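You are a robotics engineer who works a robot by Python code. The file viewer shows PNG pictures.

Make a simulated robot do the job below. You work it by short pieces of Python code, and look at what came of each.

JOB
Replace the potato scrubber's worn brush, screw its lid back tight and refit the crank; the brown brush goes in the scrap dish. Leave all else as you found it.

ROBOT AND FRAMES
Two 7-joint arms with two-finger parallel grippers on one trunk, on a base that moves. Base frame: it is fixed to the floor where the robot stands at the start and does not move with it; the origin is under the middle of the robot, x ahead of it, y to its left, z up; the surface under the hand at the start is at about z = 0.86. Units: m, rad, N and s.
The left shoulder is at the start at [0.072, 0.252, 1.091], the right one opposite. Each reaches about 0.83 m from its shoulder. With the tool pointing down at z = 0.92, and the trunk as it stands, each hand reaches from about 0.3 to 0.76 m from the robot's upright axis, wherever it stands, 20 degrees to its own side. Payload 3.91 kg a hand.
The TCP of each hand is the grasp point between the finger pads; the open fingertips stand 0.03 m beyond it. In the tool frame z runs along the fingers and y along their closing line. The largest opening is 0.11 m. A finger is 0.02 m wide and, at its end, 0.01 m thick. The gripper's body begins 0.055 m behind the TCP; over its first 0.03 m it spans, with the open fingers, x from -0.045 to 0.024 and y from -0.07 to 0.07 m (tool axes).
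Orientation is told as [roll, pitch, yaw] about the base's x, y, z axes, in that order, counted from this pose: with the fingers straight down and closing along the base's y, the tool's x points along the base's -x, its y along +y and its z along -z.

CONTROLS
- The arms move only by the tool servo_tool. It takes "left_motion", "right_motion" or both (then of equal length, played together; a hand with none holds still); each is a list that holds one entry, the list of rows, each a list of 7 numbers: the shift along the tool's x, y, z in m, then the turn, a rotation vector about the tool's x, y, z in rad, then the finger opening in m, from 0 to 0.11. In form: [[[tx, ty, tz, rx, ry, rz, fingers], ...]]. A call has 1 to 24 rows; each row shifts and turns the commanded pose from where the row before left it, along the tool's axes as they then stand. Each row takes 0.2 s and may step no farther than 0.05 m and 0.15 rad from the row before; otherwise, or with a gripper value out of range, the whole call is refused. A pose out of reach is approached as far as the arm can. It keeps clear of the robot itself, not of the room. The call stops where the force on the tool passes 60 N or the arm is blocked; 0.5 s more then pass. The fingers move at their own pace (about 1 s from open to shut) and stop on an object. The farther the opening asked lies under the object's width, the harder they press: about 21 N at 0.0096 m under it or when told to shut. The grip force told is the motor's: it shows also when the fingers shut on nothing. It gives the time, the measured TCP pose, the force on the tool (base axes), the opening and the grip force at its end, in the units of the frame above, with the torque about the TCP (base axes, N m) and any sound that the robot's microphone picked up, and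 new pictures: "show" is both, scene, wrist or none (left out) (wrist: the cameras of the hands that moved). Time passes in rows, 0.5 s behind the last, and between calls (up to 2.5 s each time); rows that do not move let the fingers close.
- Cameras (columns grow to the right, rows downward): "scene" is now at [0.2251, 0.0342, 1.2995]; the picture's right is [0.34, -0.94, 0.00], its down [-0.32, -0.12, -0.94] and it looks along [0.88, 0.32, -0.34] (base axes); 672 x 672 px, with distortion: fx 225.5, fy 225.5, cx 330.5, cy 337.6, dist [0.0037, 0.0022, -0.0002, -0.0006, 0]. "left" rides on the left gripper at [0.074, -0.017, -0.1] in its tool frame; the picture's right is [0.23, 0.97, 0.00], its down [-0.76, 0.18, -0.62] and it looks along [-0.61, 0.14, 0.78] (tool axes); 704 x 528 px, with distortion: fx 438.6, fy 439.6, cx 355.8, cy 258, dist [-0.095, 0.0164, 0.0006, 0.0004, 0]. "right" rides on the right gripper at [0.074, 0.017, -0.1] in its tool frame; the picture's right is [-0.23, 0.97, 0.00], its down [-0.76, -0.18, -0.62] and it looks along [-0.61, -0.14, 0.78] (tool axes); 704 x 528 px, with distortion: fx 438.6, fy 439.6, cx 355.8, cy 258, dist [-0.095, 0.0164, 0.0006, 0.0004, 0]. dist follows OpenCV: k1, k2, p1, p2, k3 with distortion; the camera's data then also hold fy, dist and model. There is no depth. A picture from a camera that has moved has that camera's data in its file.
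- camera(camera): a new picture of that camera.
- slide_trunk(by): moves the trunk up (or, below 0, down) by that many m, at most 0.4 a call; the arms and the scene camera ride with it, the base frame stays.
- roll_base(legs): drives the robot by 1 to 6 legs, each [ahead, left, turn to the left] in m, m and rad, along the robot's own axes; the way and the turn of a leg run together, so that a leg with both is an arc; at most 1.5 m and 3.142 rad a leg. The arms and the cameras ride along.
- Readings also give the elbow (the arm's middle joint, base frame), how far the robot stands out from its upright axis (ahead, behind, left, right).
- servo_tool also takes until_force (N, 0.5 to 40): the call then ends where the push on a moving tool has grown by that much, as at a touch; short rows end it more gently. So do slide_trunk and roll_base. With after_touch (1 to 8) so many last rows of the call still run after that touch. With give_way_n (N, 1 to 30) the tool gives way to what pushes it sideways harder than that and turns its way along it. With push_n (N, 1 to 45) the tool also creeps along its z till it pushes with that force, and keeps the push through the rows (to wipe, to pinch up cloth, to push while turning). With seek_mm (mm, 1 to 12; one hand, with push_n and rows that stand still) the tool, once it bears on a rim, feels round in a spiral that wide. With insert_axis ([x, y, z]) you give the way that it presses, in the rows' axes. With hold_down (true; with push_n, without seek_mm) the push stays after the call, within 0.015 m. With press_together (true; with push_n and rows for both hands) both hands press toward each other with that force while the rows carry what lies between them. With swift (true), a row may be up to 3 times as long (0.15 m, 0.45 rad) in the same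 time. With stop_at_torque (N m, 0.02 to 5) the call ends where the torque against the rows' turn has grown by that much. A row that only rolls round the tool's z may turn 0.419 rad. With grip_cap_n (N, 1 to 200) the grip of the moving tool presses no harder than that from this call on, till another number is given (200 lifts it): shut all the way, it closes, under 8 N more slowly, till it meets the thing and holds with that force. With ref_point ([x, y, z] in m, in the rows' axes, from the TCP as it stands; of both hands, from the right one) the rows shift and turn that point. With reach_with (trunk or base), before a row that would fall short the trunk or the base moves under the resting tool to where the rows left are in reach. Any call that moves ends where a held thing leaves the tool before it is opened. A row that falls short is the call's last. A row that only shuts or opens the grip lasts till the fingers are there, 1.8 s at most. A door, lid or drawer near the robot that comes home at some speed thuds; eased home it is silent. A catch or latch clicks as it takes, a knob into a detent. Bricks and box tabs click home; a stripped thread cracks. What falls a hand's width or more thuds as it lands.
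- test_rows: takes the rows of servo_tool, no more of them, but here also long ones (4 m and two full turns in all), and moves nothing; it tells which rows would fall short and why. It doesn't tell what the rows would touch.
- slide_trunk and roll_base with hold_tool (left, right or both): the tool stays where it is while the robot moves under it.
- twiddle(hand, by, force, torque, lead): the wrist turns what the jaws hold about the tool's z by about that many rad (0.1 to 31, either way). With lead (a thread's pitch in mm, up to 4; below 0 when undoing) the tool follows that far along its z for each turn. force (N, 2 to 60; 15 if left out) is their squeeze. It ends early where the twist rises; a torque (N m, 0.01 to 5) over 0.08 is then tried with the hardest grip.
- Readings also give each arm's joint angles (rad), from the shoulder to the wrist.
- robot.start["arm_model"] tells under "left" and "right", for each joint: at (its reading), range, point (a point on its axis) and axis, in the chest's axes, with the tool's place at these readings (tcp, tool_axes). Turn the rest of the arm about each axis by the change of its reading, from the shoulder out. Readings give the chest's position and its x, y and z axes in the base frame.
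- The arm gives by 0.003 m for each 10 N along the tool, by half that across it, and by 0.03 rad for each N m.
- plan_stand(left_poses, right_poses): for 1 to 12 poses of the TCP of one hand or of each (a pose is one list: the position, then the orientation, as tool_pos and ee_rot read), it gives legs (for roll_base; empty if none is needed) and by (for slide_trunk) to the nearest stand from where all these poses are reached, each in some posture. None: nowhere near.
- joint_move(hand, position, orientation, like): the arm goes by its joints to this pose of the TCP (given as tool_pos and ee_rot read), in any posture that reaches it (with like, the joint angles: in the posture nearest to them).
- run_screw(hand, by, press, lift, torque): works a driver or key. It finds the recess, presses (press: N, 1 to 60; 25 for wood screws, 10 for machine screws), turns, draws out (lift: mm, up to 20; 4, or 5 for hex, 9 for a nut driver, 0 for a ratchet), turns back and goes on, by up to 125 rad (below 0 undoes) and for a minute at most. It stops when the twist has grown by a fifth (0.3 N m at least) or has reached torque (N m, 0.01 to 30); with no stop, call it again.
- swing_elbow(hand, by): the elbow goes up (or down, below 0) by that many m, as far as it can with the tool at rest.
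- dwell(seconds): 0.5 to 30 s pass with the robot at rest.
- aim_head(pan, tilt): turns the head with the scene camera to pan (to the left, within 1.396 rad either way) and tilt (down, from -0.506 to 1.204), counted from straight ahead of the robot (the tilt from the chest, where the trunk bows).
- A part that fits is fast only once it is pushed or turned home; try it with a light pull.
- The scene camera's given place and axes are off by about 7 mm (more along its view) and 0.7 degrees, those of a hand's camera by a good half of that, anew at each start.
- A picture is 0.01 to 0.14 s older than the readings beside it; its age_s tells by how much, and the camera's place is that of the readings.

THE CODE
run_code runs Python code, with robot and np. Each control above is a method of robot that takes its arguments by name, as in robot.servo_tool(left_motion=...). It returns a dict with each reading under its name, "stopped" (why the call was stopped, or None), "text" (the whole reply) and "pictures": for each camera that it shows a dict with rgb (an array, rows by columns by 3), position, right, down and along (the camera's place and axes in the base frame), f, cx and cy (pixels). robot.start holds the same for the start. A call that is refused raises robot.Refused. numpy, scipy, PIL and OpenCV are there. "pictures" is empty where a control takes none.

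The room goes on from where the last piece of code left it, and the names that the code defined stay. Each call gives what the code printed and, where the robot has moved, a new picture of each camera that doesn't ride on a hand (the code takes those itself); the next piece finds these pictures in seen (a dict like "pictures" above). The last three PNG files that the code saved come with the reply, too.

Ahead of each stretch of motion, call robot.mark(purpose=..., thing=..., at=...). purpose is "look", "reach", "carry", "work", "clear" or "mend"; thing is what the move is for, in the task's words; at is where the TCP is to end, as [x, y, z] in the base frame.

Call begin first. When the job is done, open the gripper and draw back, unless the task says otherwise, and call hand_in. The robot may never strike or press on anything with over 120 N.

Request:
begin()

```text
The code runs in /workdir/runs/start0.
time: 0.0
left_tool_pos: [0.3729, 0.4337, 1.1354]
left_ee_rot: [0.001, 0.0, 0.001]
left_contact_force: [-0.1, -0.2, 0.5]
left_torque: [0.03, 0.01, 0.0]
left_gripper_width: 0.11
left_grasp_force: 0.0
left_joint angles: [0.501, 1.983, 0.469, 1.895, 2.115, -1.813, 0.499]
left_elbow: [0.1014, 0.5539, 1.2362]
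right_tool_pos: [0.3637, 0.0423, 1.2402]
right_ee_rot: [-0.001, 0.0, 0.0]
right_contact_force: [0.7, 0.1, -0.2]
right_torque: [0.02, 0.0, -0.03]
right_gripper_width: 0.1098
right_grasp_force: 0.1
right_joint angles: [2.688, 0.019, -1.189, 1.368, -1.016, 2.011, -1.548]
right_elbow: [0.3423, -0.2303, 1.287]
trunk travel left (down, up): [-0.355, 0.159]
robot x, y, heading: [0.002, 0.0024, 0.002]
stands out: [0.43, 0.305, 0.629, 0.317]
chest position: [0.0553, 0.0013, 1.1012]
chest axes: [[0.8626, 0.0, -0.5059], [0.0, 1.0, 0.0], [0.5059, 0.0, 0.8626]]
head pan, tilt: [0.346, 0.351]
at 0 s; pictures: scene
```

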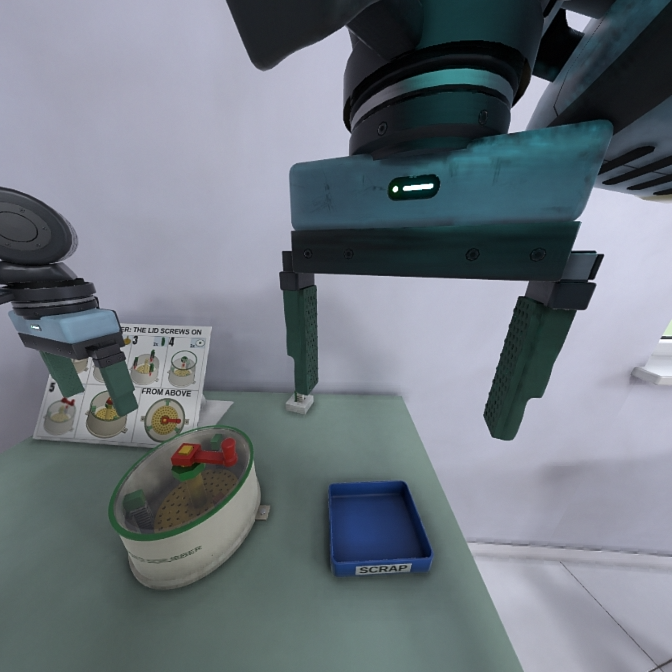

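```python
from PIL import Image
import cv2
print(robot.start.keys())
print(robot.start['arm_model'])
P={}
for c in ['scene','left','right']:
    r=robot.camera(camera=c)
    p=r['pictures'][c]; P[c]=p
    print(c,{k:v for k,v in p.items() if k!='rgb'})
    im=Image.fromarray(p['rgb'])
    im=im.resize((im.width*2,im.height*2),Image.LANCZOS)
    im.save(c+'.png')
```

```text
dict_keys(['stopped', 'text', 'time', 'left_tool_pos', 'left_ee_rot', 'left_contact_force', 'left_torque', 'left_gripper_width', 'left_grasp_force', 'left_joint angles', 'left_elbow', 'right_tool_pos', 'right_ee_rot', 'right_contact_force', 'right_torque', 'right_gripper_width', 'right_grasp_force', 'right_joint angles', 'right_elbow', 'trunk travel left (down, up)', 'robot x, y, heading', 'stands out', 'chest position', 'chest axes', 'head pan, tilt', 'pictures', 'arm_model'])
{'left': {'at': [0.50126, 1.98234, 0.46897, 1.8956, 2.11499, -1.81305, 0.49916], 'range': [[-1.15192, 2.96706], [-0.40143, 2.56563], [-2.56563, 2.56563], [0.03491, 2.51327], [-2.86234, 2.86234], [-2.00713, 2.00713], [-3.00197, 3.00197]], 'point': [[0.02, 0.182, 0.0], [0.02, 0.252, 0.0], [0.0008, 0.3435, 0.035], [-0.0265, 0.5516, 0.1405], [0.034, 0.5303, 0.2209], [0.1623, 0.4334, 0.3543], [0.1901, 0.4334, 0.3068]], 'axis': [[0.0, -1.0, 0.0], [0.877, 0.0, 0.4806], [0.1923, -0.9165, -0.3508], [0.7893, 0.3569, -0.4997], [-0.614, 0.4638, -0.6386], [-0.4119, -0.8785, -0.2419], [-0.5063, -0.0001, 0.8624]], 'slides': [False, False, False, False, False, False, False], 'tcp': [0.2585, 0.4334, 0.1904], 'tool_axes': [[-0.8624, -0.001, -0.5063], [-0.0009, 1.0, -0.0004], [0.5063, 0.0001, -0.8624]]}, 'right': {'at': [2.68833, 0.0185, -1.18787, 1.36921, -1.01543, 2.00992, -1.54776], 'range': [[-1.15192, 2.96706], [-0.40143, 2.56563], [-2.56563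, 2.56563], [0.03491, 2.51327], [-2.86234, 2.86234], [-2.00713, 2.00713], [-3.00197, 3.00197]], 'point': [[0.02, -0.182, 0.0], [0.02, -0.252, 0.0], [0.0637, -0.2539, 0.0897], [0.1558, -0.2304, 0.3045], [0.1477, -0.1475, 0.3648], [0.0988, 0.0415, 0.4391], [0.1267, 0.0415, 0.3917]], 'axis': [[0.0, -1.0, 0.0], [0.899, 0.0, -0.4378], [0.4378, -0.0186, 0.8989], [-0.837, -0.3736, 0.3999], [-0.234, 0.9049, 0.3555], [-0.8616, -0.0237, -0.507], [0.5071, -0.0001, -0.8619]], 'slides': [False, False, False, False, False, False, False], 'tcp': [0.1951, 0.0415, 0.2753], 'tool_axes': [[-0.8619, -0.0006, -0.5071], [-0.0005, 1.0, -0.0004], [0.5071, -0.0001, -0.8619]]}}
scene {'position': array([0.2251, 0.0342, 1.2995]), 'right': array([ 0.3389, -0.9408,  0.    ]), 'down': array([-0.3226, -0.1162, -0.9394]), 'along': array([ 0.8838,  0.3183, -0.3429]), 'f': 225.5, 'cx': 330.5, 'cy': 337.6, 'fy': 225.5, 'dist': array([ 0.0037,  0.0022, -0.0002, -0.0006,  0.    ]), 'model': 'radial', 'age_s': 0.045}
left {'position': array([0.3009, 0.4167, 1.2352]), 'right': array([-0.2274,  0.9738, -0.0014]), 'down': array([0.7615, 0.1787, 0.623 ]), 'along': array([ 0.607 ,  0.1407, -0.7822]), 'f': 438.6, 'cx': 355.8, 'cy': 258.0, 'fy': 439.6, 'dist': array([-0.095 ,  0.0164,  0.0006,  0.0004,  0.    ]), 'model': 'radial', 'age_s': 0.022}
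right {'position': array([0.2894, 0.0587, 1.34  ]), 'right': array([ 2.264e-01,  9.740e-01, -4.000e-04]), 'down': array([ 0.7605, -0.1766,  0.6248]), 'along': array([ 0.6085, -0.1417, -0.7808]), 'f': 438.6, 'cx': 355.8, 'cy': 258.0, 'fy': 439.6, 'dist': array([-0.095 ,  0.0164,  0.0006,  0.0004,  0.    ]), 'model': 'radial', 'age_s': 0.043}
at 0 s; pictures: scene.png, left.png, right.png
```

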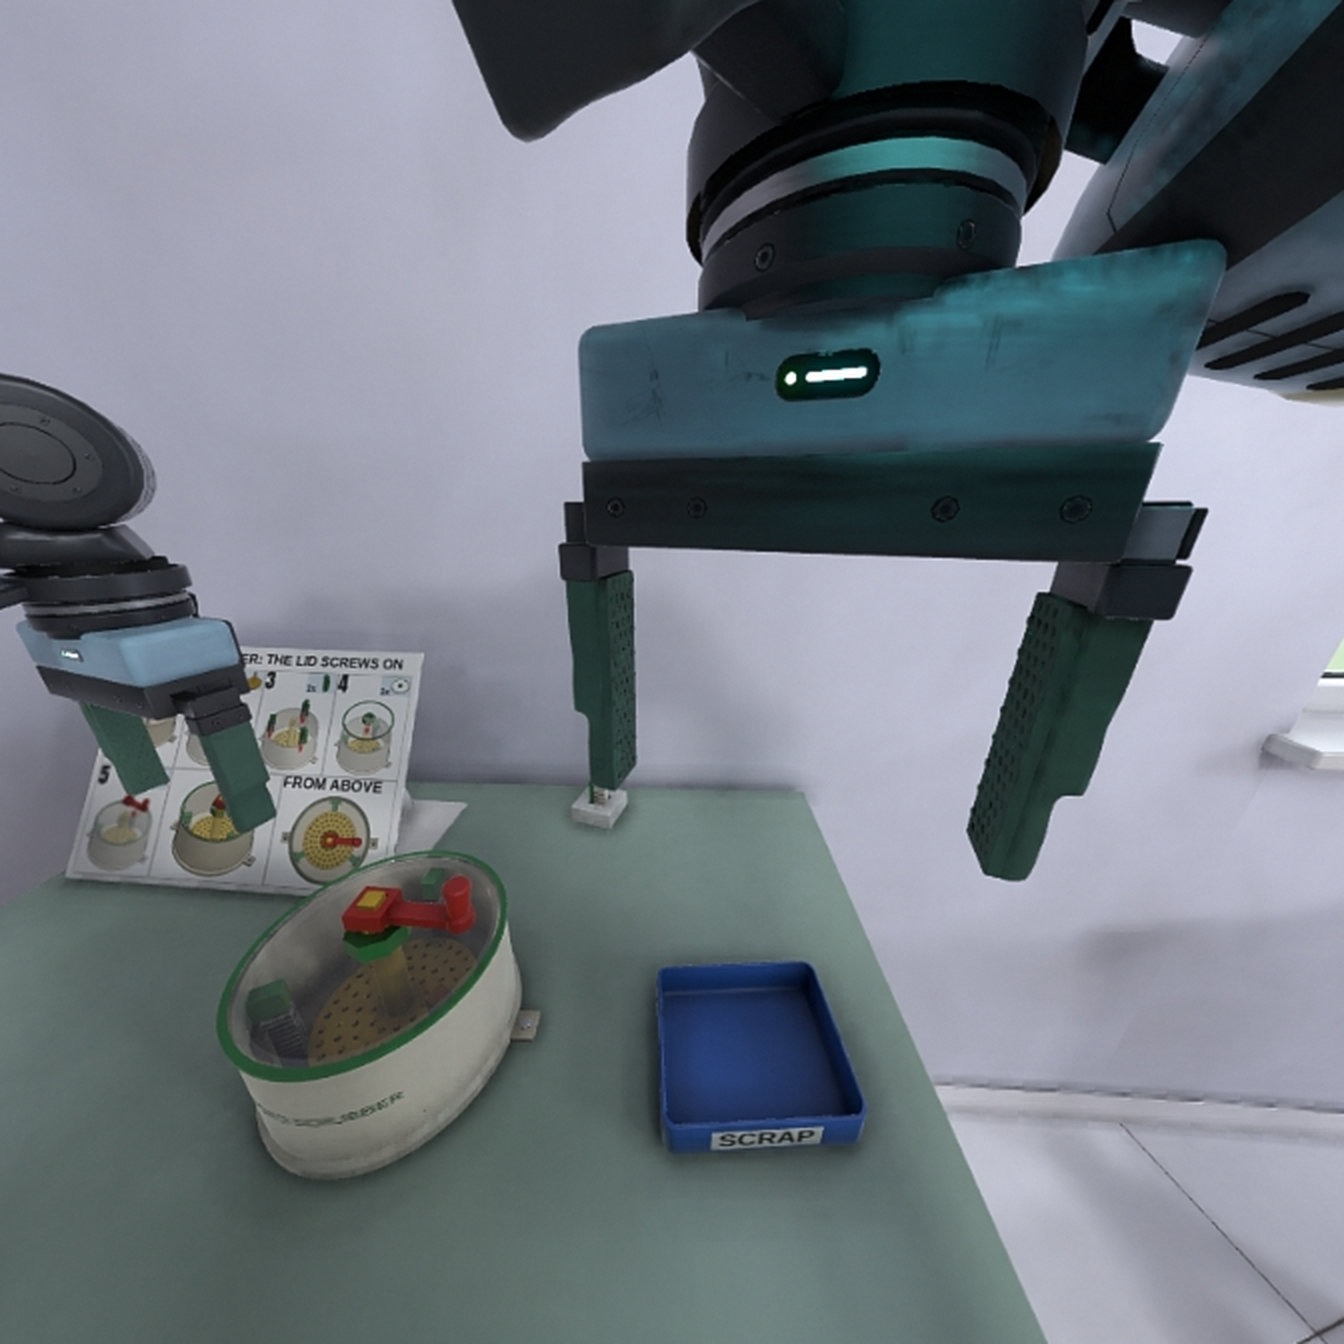

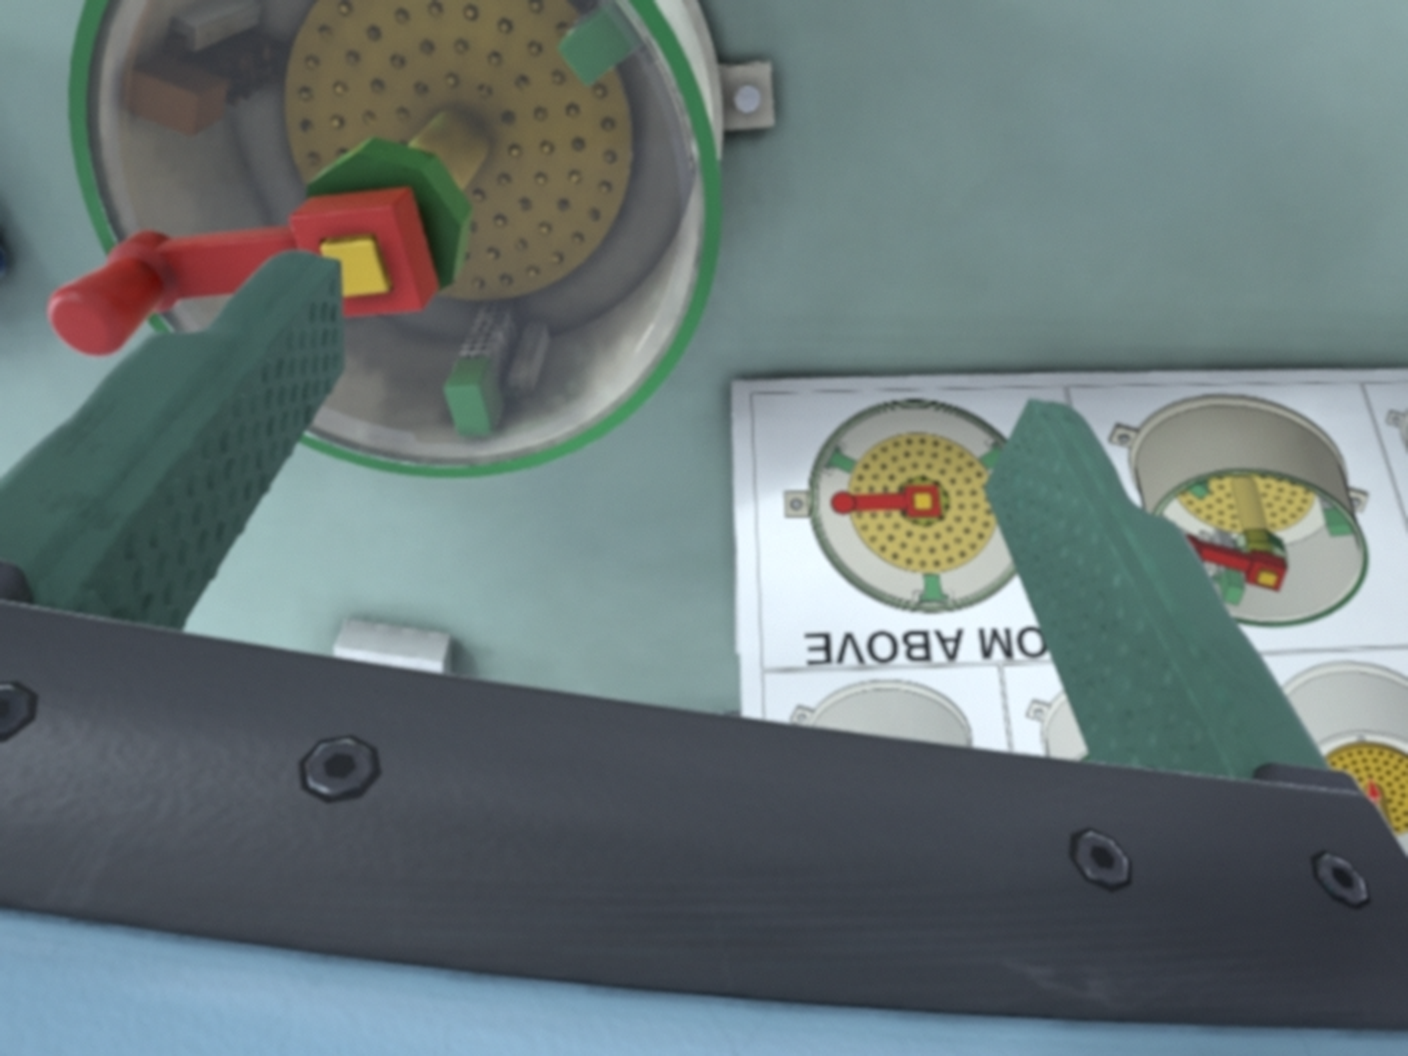

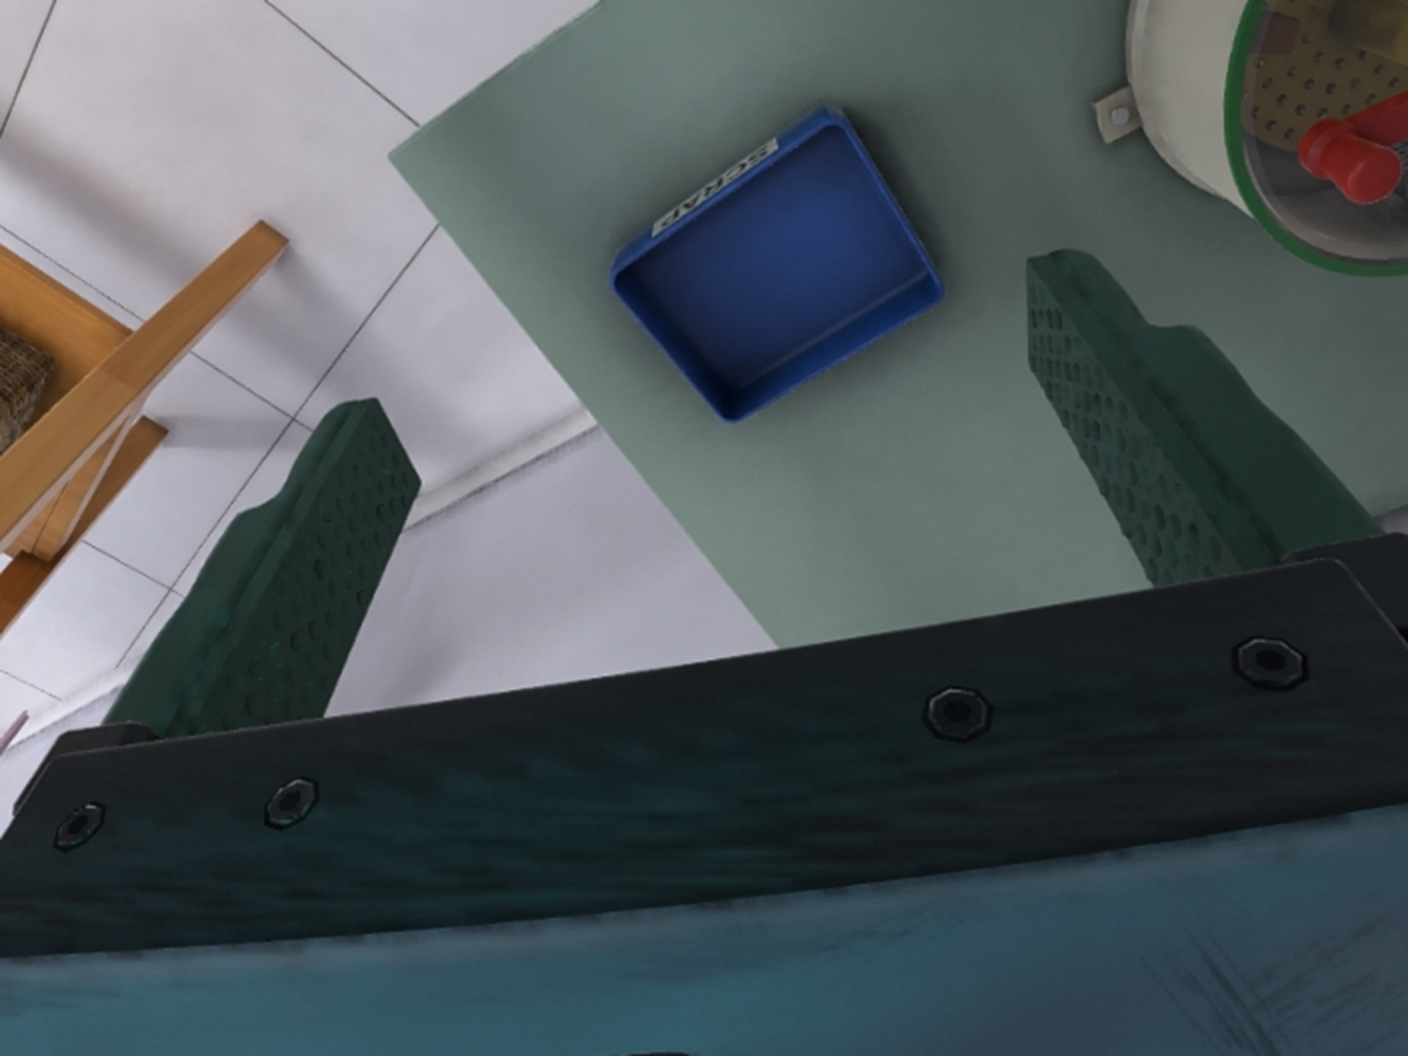

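```python
from scipy.spatial.transform import Rotation as Rot
from scipy.optimize import least_squares
def Kof(p): return np.array([[p['f'],0,p['cx']],[0,p.get('fy',p['f']),p['cy']],[0,0,1.]])
def Rof(p): return np.stack([p['right'],p['down'],p['along']],1)
def ray(p,u,v):
    x=cv2.undistortPointsIter(np.array([[[u,v]]],float),Kof(p),np.array(p['dist'],float),None,None,(cv2.TERM_CRITERIA_COUNT|cv2.TERM_CRITERIA_EPS,50,1e-9))[0,0]
    d=Rof(p)@np.array([x[0],x[1],1.]); return np.array(p['position'],float),d/np.linalg.norm(d)
def onz(p,u,v,z):
    o,d=ray(p,u,v); return o+d*(z-o[2])/d[2]
def proj(p,X):
    X=np.atleast_2d(np.array(X,float)); Y=(X-p['position'])@Rof(p)
    return cv2.projectPoints(Y,np.zeros(3),np.zeros(3),Kof(p),np.array(p['dist'],float))[0][:,0]
def tri(obs):
    A=np.zeros((3,3));b=np.zeros(3);rs=[]
    for p,u,v in obs:
        o,d=ray(p,u,v);M=np.eye(3)-np.outer(d,d);A+=M;b+=M@o;rs.append((o,M))
    X=np.linalg.solve(A,b); return X,[round(float(np.linalg.norm(M@(X-o))),4) for o,M in rs]
def snap(c,n=4):
    ps=[robot.camera(camera=c)['pictures'][c] for i in range(n)]
    p=dict(ps[-1]); p['rgb']=np.mean([q['rgb'].astype(float) for q in ps],0).round().astype(np.uint8); return p
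from PIL import ImageDraw
def crop(p,box,s,name,pts=None,gain=1.0,step=10,lines=None):
    x0,y0,x1,y1=box
    a=np.clip(p['rgb'].astype(float)*gain,0,255).astype(np.uint8)
    im=Image.fromarray(a).crop(box).resize(((x1-x0)*s,(y1-y0)*s),Image.BICUBIC)
    d=ImageDraw.Draw(im)
    for x in range(-(-x0//step)*step,x1,step):
        X=(x-x0+.5)*s; d.line([X,0,X,8],fill=(255,255,0)); d.text((X+2,8),str(x),fill=(255,255,0))
    for y in range(-(-y0//step)*step,y1,step):
        Y=(y-y0+.5)*s; d.line([0,Y,8,Y],fill=(255,255,0)); d.text((10,Y-5),str(y),fill=(255,255,0))
    if pts is not None:
        for u,v in pts:
            X=(u-x0+.5)*s;Y=(v-y0+.5)*s; d.ellipse([X-2,Y-2,X+2,Y+2],fill=(255,0,255))
    if lines is not None:
        for L in lines:
            d.line([((u-x0+.5)*s,(v-y0+.5)*s) for u,v in L],fill=(0,255,255))
    im.save(name)
np.set_printoptions(precision=4,suppress=True)
S0=snap('scene');L0=snap('left');R0=snap('right')
crop(S0,(20,310,240,460),6,'a.png')
crop(S0,(100,410,290,600),7,'b.png',gain=1.4)
crop(S0,(270,370,330,430),16,'c.png')
```

```text
at 0 s; pictures: a.png, b.png, c.png
```

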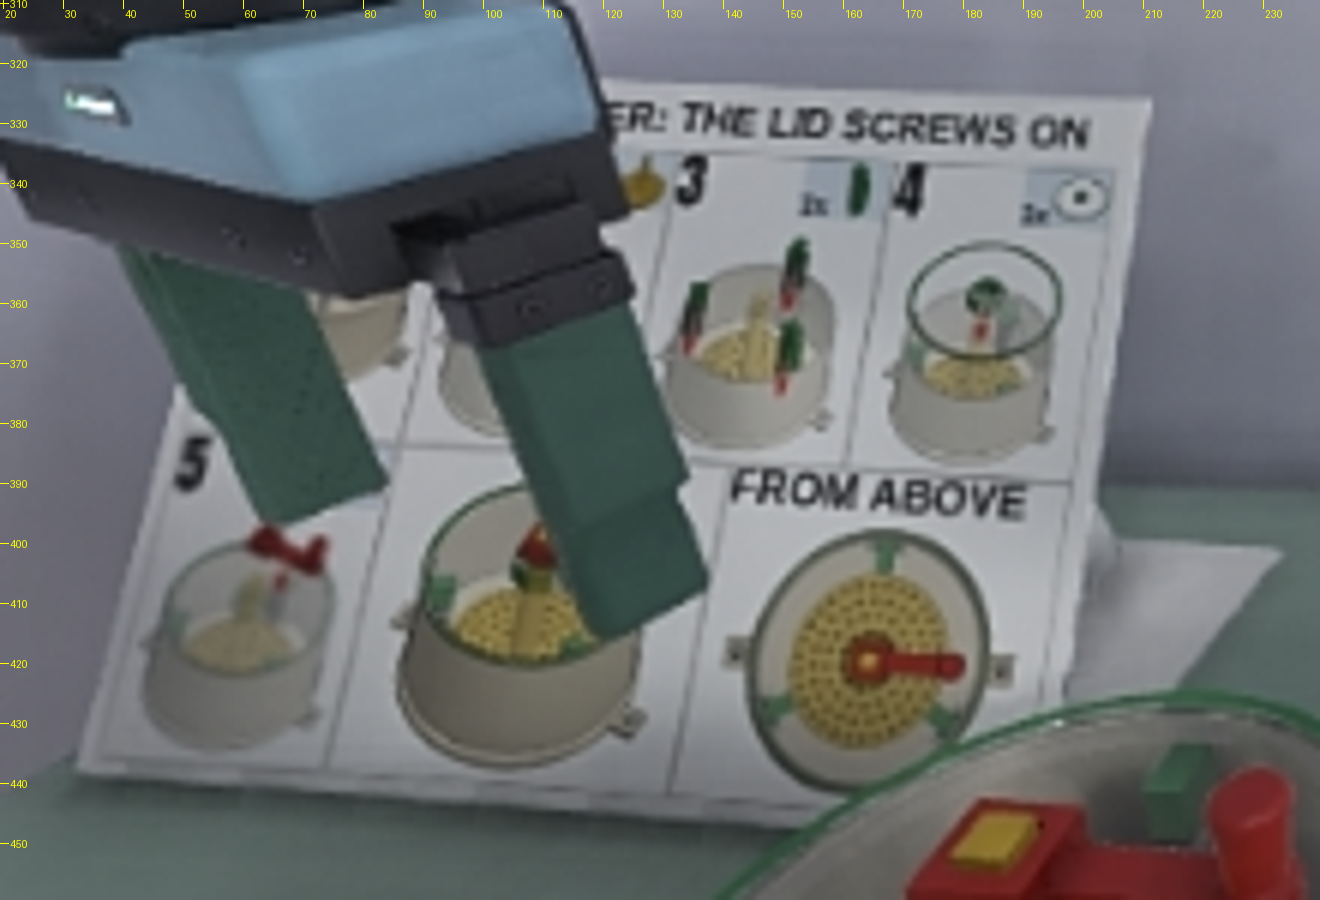

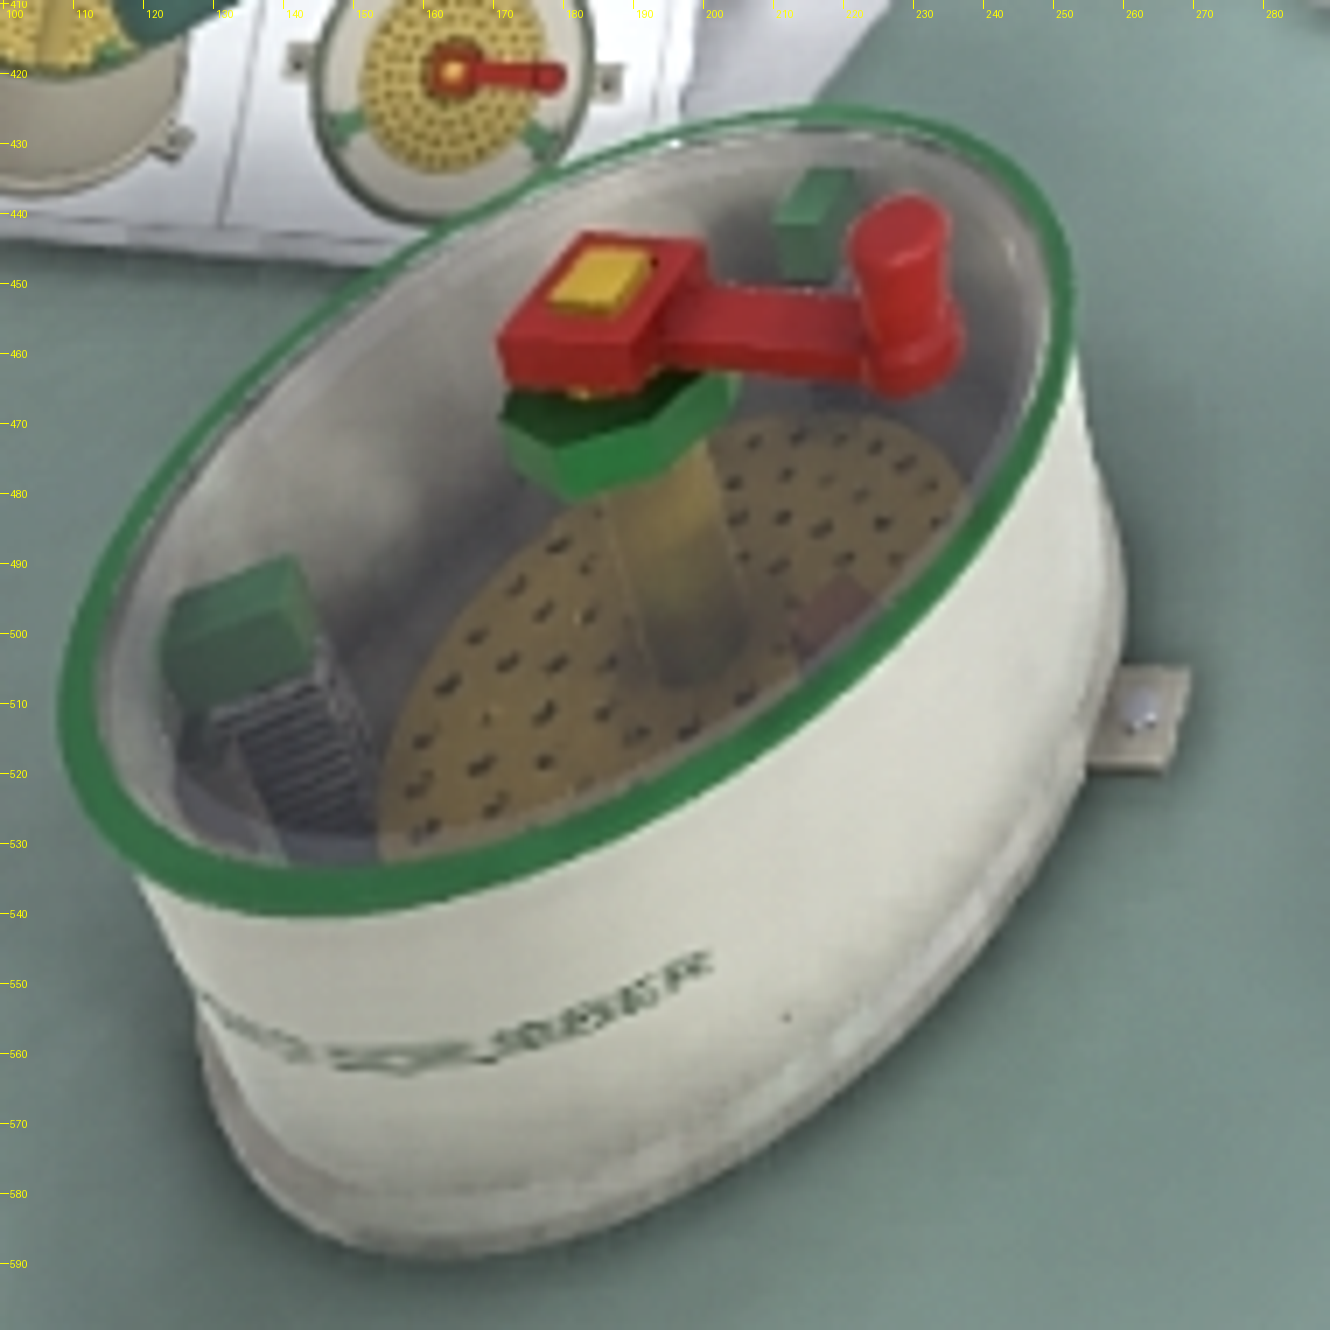

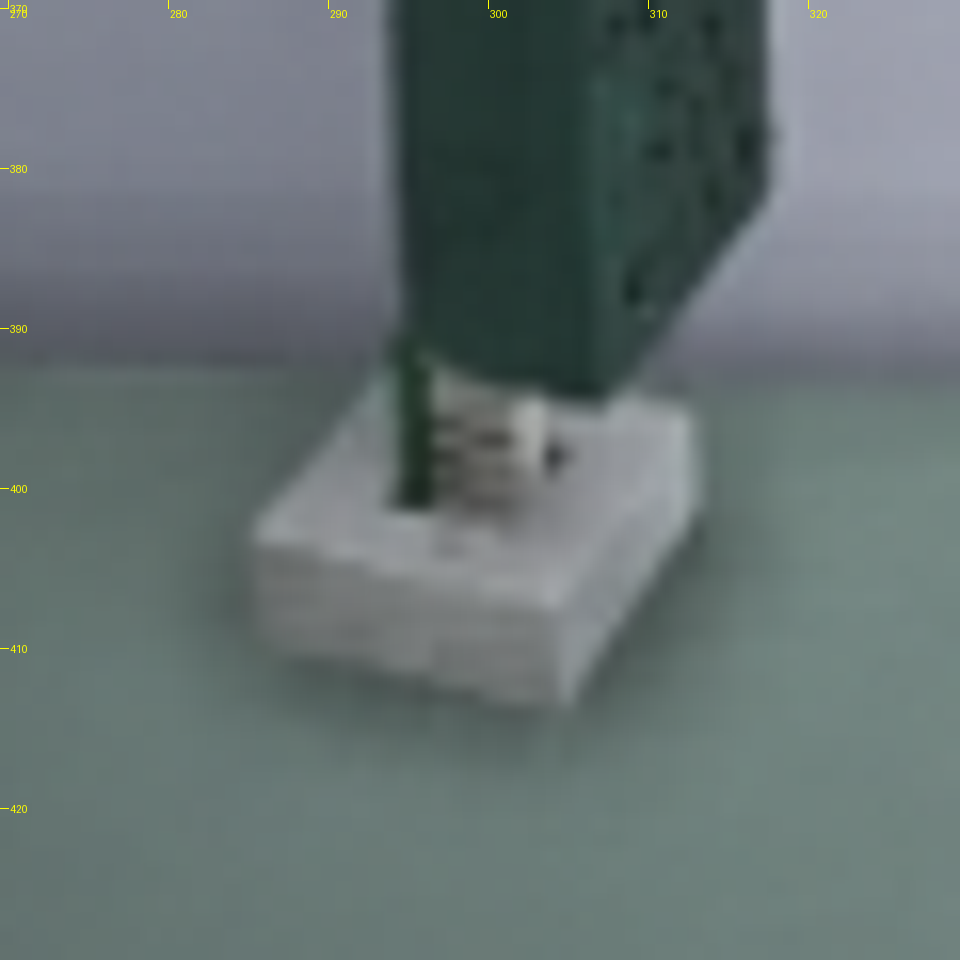

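```python
crop(L0,(10,0,270,200),5,'a.png',gain=1.3)
crop(L0,(170,0,400,250),5,'b.png',gain=1.3)
crop(R0,(530,0,704,150),7,'c.png',gain=1.5)
```

```text
at 0 s; pictures: a.png, b.png, c.png
```

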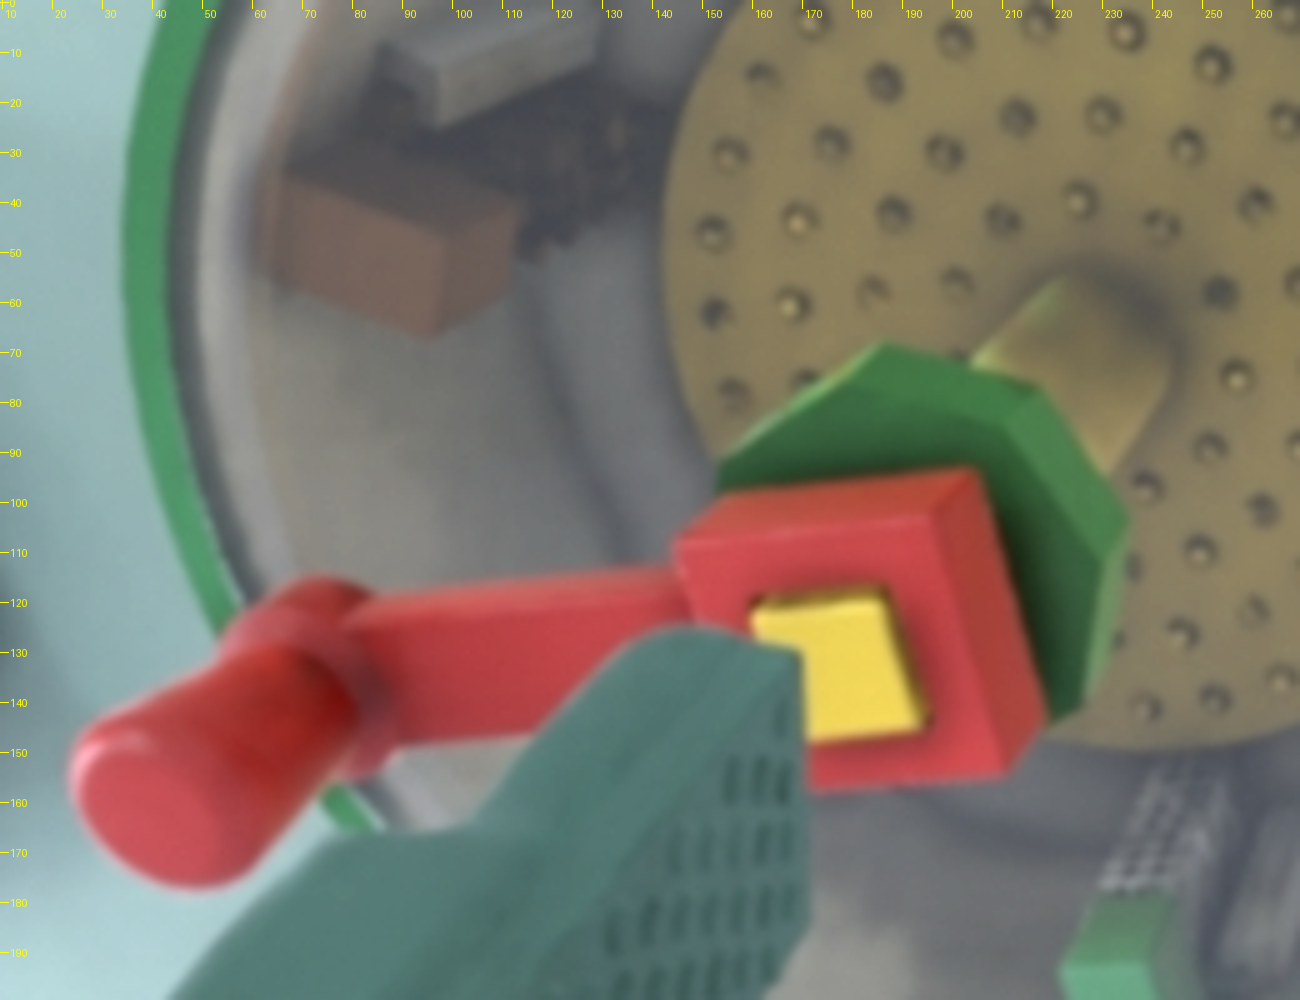

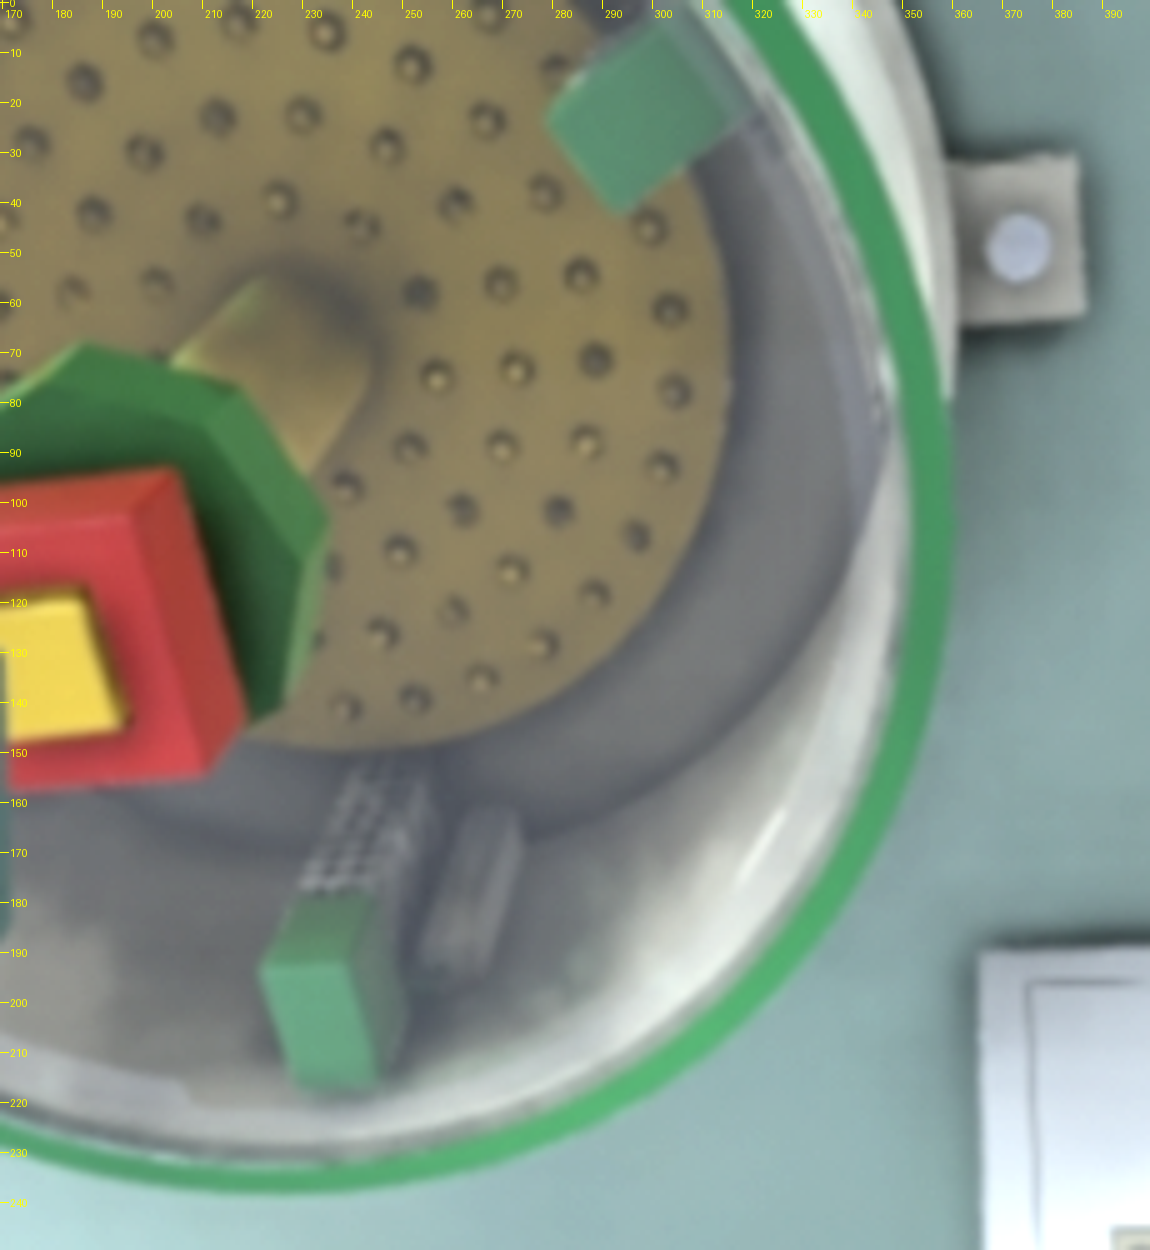

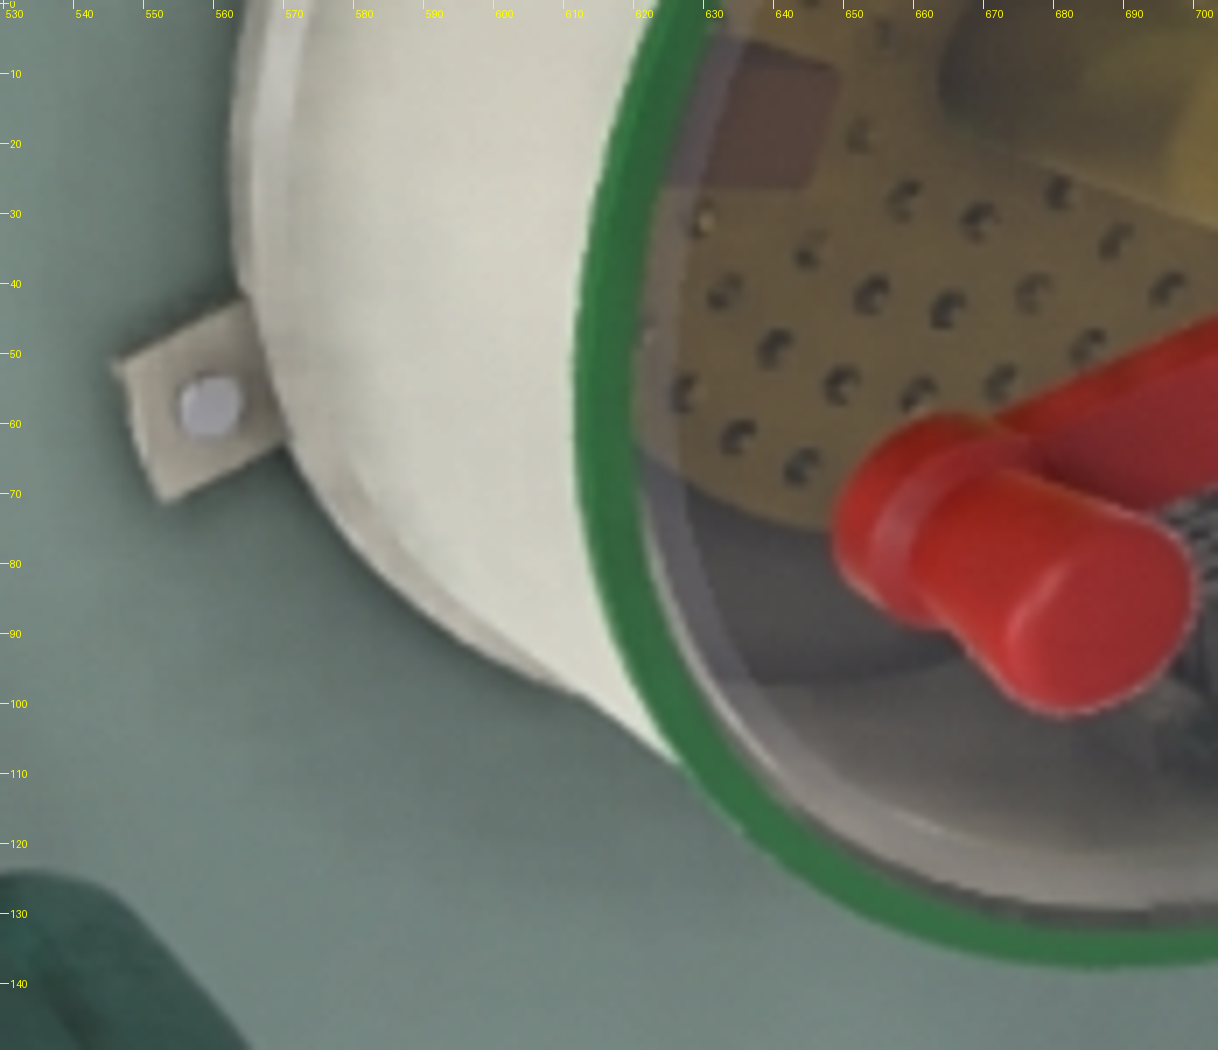

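```python
def px(box,s,X,Y): return (box[0]+X/s-.5, box[1]+Y/s-.5)
sb=lambda X,Y:(S0,)+px((100,410),7,X,Y)
la=lambda X,Y:(L0,)+px((10,0),5,X,Y)
lb=lambda X,Y:(L0,)+px((170,0),5,X,Y)
rc=lambda X,Y:(R0,)+px((530,0),7,X,Y)
print('knob top',tri([sb(900,235),la(153,812),rc(1103,614)]),tri([la(153,812),rc(1103,614)]))
print('shaft top',tri([sb(598,275),la(838,668)]))
print('hub c1 (near-left)',tri([sb(497,340),la(930,515)]))
print('hub c2 (near-right)',tri([sb(628,348),la(673,542)]))
print('hub c3 (far-left)',tri([sb(585,231),la(1003,773)]))
print('hub c1 bottom',tri([sb(508,386),la(975,466)]))
print('bolt right',tri([sb(1140,710),rc(212,406)]))
print('bolt left',onz(*lb(1019,247),0.865))
print('far brush top inner left',tri([sb(776,218),lb(260,965)]))
print('far brush top inner right',tri([sb(822,222),lb(260,965)]),tri([sb(776,218),lb(345,962)]))
print('left brush top',tri([sb(293,556),lb(620,215)]),tri([sb(292,598),lb(546,122)]))
print('brown top inner',tri([la(443,240),rc(840,68)]),tri([la(430,340),rc(808,188)]))
print('dish',[tri([(S0,a/2,b/2),(R0,c/2,d/2)]) for a,b,c,d in [(659,968,943,295),(811,963,731,421),(864,1112,612,274),(666,1122,838,117)]])
print('holder',[onz(S0,*px((270,370),16,X,Y),0.86) for X,Y in [(262,645),(568,712),(703,505)]])
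print('table corners',onz(R0,194,78,.86),onz(S0,402,396,.86),onz(S0,0,455,.86),onz(S0,30,437,.86),onz(S0,205,391,.86),onz(R0,303,0,.86))
print('card',onz(L0,366,190,.86),onz(S0,33,439,.86))
```

```text
knob top (array([0.4312, 0.2748, 1.0283]), [0.004, 0.0039, 0.0006]) (array([0.4329, 0.2743, 1.0295]), [0.0019, 0.0019])
shaft top (array([0.409 , 0.3438, 1.0128]), [0.0025, 0.0025])
hub c1 (near-left) (array([0.3912, 0.3523, 1.0091]), [0.0027, 0.0027])
hub c2 (near-right) (array([0.4   , 0.3247, 1.0082]), [0.0029, 0.0029])
hub c3 (far-left) (array([0.419 , 0.3613, 1.0101]), [0.0025, 0.0025])
hub c1 bottom (array([0.3907, 0.3531, 0.9955]), [0.0023, 0.0023])
bolt right (array([0.4481, 0.2455, 0.8578]), [0.0017, 0.0017])
bolt left [0.3784 0.4485 0.865 ]
far brush top inner left (array([0.4659, 0.3608, 0.972 ]), [0.0035, 0.0035])
far brush top inner right (array([0.4752, 0.3581, 0.9606]), [0.0018, 0.0018]) (array([0.4714, 0.3703, 0.9615]), [0.0018, 0.0018])
left brush top (array([0.3634, 0.394 , 0.9591]), [0.0022, 0.0022]) (array([0.3561, 0.384 , 0.9592]), [0.0012, 0.0012])
brown top inner (array([0.3908, 0.2774, 0.9601]), [0.0008, 0.0008]) (array([0.4034, 0.2749, 0.9607]), [0.0007, 0.0007])
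dish [(array([0.5174, 0.1392, 0.8875]), [0.002, 0.002]), (array([0.5773, 0.0039, 0.8802]), [0.0001, 0.0001]), (array([ 0.4661, -0.0379,  0.8852]), [0.0007, 0.0007]), (array([0.4111, 0.0955, 0.8867]), [0.0015, 0.0015])]
holder [array([0.7124, 0.3532, 0.86  ]), array([0.7146, 0.2903, 0.86  ]), array([0.7806, 0.2924, 0.86  ])]
table corners [ 0.3819 -0.1424  0.86  ] [0.9057 0.0266 0.86  ] [0.35   0.8936 0.86  ] [0.4007 0.9126 0.86  ] [0.707  0.6667 0.86  ] [ 0.338  -0.0058  0.86  ]
card [0.5074 0.4746 0.86  ] [0.3996 0.8955 0.86  ]
at 0 s; pictures: none, as the robot has not moved
```

```python
def show(r): 
    print(r['text'] if isinstance(r,dict) else r)
for nm,kw in [('L spare',dict(left_poses=[[0.745,0.32,0.965,0,0,1.57]])),
              ('L spare2',dict(left_poses=[[0.745,0.32,0.965,0,0,-1.57],[0.745,0.32,1.05,0,0,-1.57]])),
              ('R centre',dict(right_poses=[[0.41,0.345,1.02,0,0,1.88],[0.41,0.345,1.08,0,0,1.88]])),
              ('R brown',dict(right_poses=[[0.397,0.275,0.975,0,0,1.36],[0.397,0.275,1.08,0,0,1.36]])),
              ('all',dict(left_poses=[[0.745,0.32,0.965,0,0,1.57],[0.745,0.32,1.05,0,0,1.57],[0.41,0.345,1.01,0,0,0],[0.397,0.275,0.975,0,0,-1.78],[0.49,0.05,0.96,0,0,-1.78]],right_poses=[[0.41,0.345,1.02,0,0,1.88],[0.41,0.345,1.08,0,0,1.88]])),
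              ]:
    try:
        r=robot.plan_stand(**kw); print(nm, {k:v for k,v in r.items() if k!='pictures'} if r else r)
    except Exception as e: print(nm,e)
```

```text
L spare {'stopped': None, 'text': 'legs: [[0.15, 0.0, 0.0], [0.0, 0.0, -0.262]]\nby: 0.0', 'legs': [[0.15, 0.0, 0.0], [0.0, 0.0, -0.262]], 'by': 0.0}
L spare2 {'stopped': None, 'text': 'legs: [[0.15, 0.0, 0.0], [0.0, 0.0, -0.262]]\nby: 0.0', 'legs': [[0.15, 0.0, 0.0], [0.0, 0.0, -0.262]], 'by': 0.0}
R centre {'stopped': None, 'text': 'legs: [[0.075, 0.225, 0.0]]\nby: 0.0', 'legs': [[0.075, 0.225, 0.0]], 'by': 0.0}
R brown {'stopped': None, 'text': 'legs: [[0.075, 0.15, 0.0]]\nby: 0.0', 'legs': [[0.075, 0.15, 0.0]], 'by': 0.0}
all {'stopped': None, 'text': 'legs: [[0.075, 0.3, 0.0], [0.0, 0.0, -0.262]]\nby: 0.0', 'legs': [[0.075, 0.3, 0.0], [0.0, 0.0, -0.262]], 'by': 0.0}
at 0 s; pictures: scene
```

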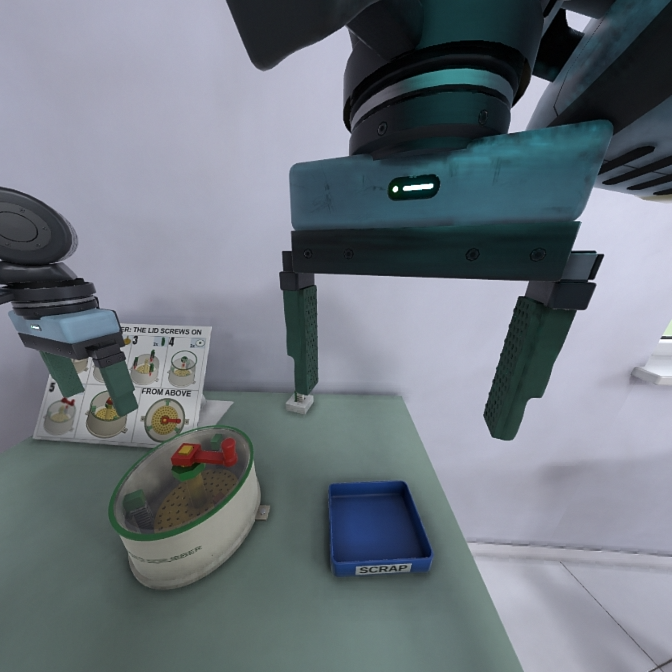

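```python
AM=robot.start['arm_model']
RD=np.diag([-1.,1,-1])
def Rrpy(rpy): return Rot.from_euler('xyz',rpy).as_matrix()@RD
def Ryaw(y): return Rrpy([0,0,y])
def fk(h,q,cp,cR,pts=False):
    m=AM[h];R=np.eye(3);t=np.zeros(3);ps=[]
    for i in range(7):
        a=np.array(m['axis'][i]);a=a/np.linalg.norm(a);p=np.array(m['point'][i])
        ps.append(cp+cR@(R@p+t))
        Ri=Rot.from_rotvec(a*(q[i]-m['at'][i])).as_matrix()
        t=R@(p-Ri@p)+t;R=R@Ri
    T=cp+cR@(R@np.array(m['tcp'])+t);A=cR@R@np.array(m['tool_axes']).T
    return (T,A,ps) if pts else (T,A)
st=robot.start
cp=np.array(st['chest position']);cR=np.array(st['chest axes']).T
for h in ['left','right']:
    T,A,ps=fk(h,st[h+'_joint angles'],cp,cR,True);print(T);print(np.array(ps))
def ik(h,pos,R,q0,cp,cR,w=0.002):
    rg=np.array(AM[h]['range']);q0=np.clip(q0,rg[:,0]+.031,rg[:,1]-.031)
    def f(q):
        T,A=fk(h,q,cp,cR);return np.r_[T-pos,0.3*Rot.from_matrix(A@R.T).as_rotvec(),w*(q-q0)]
    s=least_squares(f,q0,bounds=(rg[:,0]+.03,rg[:,1]-.03));return s.x,np.linalg.norm(s.fun[:6])
for x in [0.66,0.68,0.7,0.72,0.745]:
    print(x,ik('left',np.array([x,0.32,0.965]),Ryaw(-1.57),np.array(st['left_joint angles']),cp,cR))
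def rows_to(p0,R0,wps,g0):
    # wps: list of (pos,R,grip) dense
    out=[];p=np.array(p0,float);R=R0
    for pos,Rn,g in wps:
        out.append(list(map(float,np.r_[R.T@(np.array(pos)-p),Rot.from_matrix(R.T@Rn).as_rotvec(),g])));p=np.array(pos,float);R=Rn
    return out
r=robot.test_rows(left_motion=[rows_to(st['left_tool_pos'],Rrpy(st['left_ee_rot']),[([0.6,0.32,1.1],Ryaw(-1.0),.05),([0.745,0.32,1.0],Ryaw(-1.57),.05)],.11)])
print(r['text'])
```

```text
[0.3747 0.4348 1.1348]
[[0.0726 0.1833 1.0911]
 [0.0726 0.2533 1.0911]
 [0.0737 0.3448 1.131 ]
 [0.1036 0.5528 1.236 ]
 [0.1964 0.5315 1.2747]
 [0.3746 0.4347 1.3248]
 [0.3746 0.4347 1.2698]]
[0.3636 0.0424 1.2398]
[[ 0.0726 -0.1807  1.0911]
 [ 0.0726 -0.2507  1.0911]
 [ 0.1556 -0.2526  1.1463]
 [ 0.3438 -0.2293  1.2849]
 [ 0.3676 -0.1464  1.341 ]
 [ 0.3634  0.0426  1.4299]
 [ 0.3635  0.0426  1.3748]]
0.66 (array([-0.9241,  2.5356,  1.5546,  1.0192,  1.625 , -1.6528, -1.1548]), np.float64(0.0061270325984200185))
0.68 (array([-0.9324,  2.5356,  1.5662,  1.0007,  1.6111, -1.6274, -1.1735]), np.float64(0.02214618506632287))
0.7 (array([-0.9363,  2.5356,  1.5681,  0.9842,  1.6042, -1.5974, -1.1902]), np.float64(0.038257042066367375))
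0.72 (array([-0.9398,  2.5356,  1.5687,  0.9694,  1.5984, -1.5666, -1.2051]), np.float64(0.054441793728634315))
0.745 (array([-0.944 ,  2.5356,  1.5694,  0.9529,  1.5915, -1.5277, -1.2216]), np.float64(0.07476697871598295))
left hand would fall short: row 2 (row 2: joint 2 at its end (1 is at the shoulder); short by 0.132 m and 0.419 rad; no clear posture reaches the last pose from here; it does with the base 0.1 m ahead and 0.0 to the left; it does with the tool turned by [0.0, -0.524, 0.0] rad about the base axes; with reach_with the robot looks for a place from which the rows are in reach)
at 0 s; pictures: scene
```

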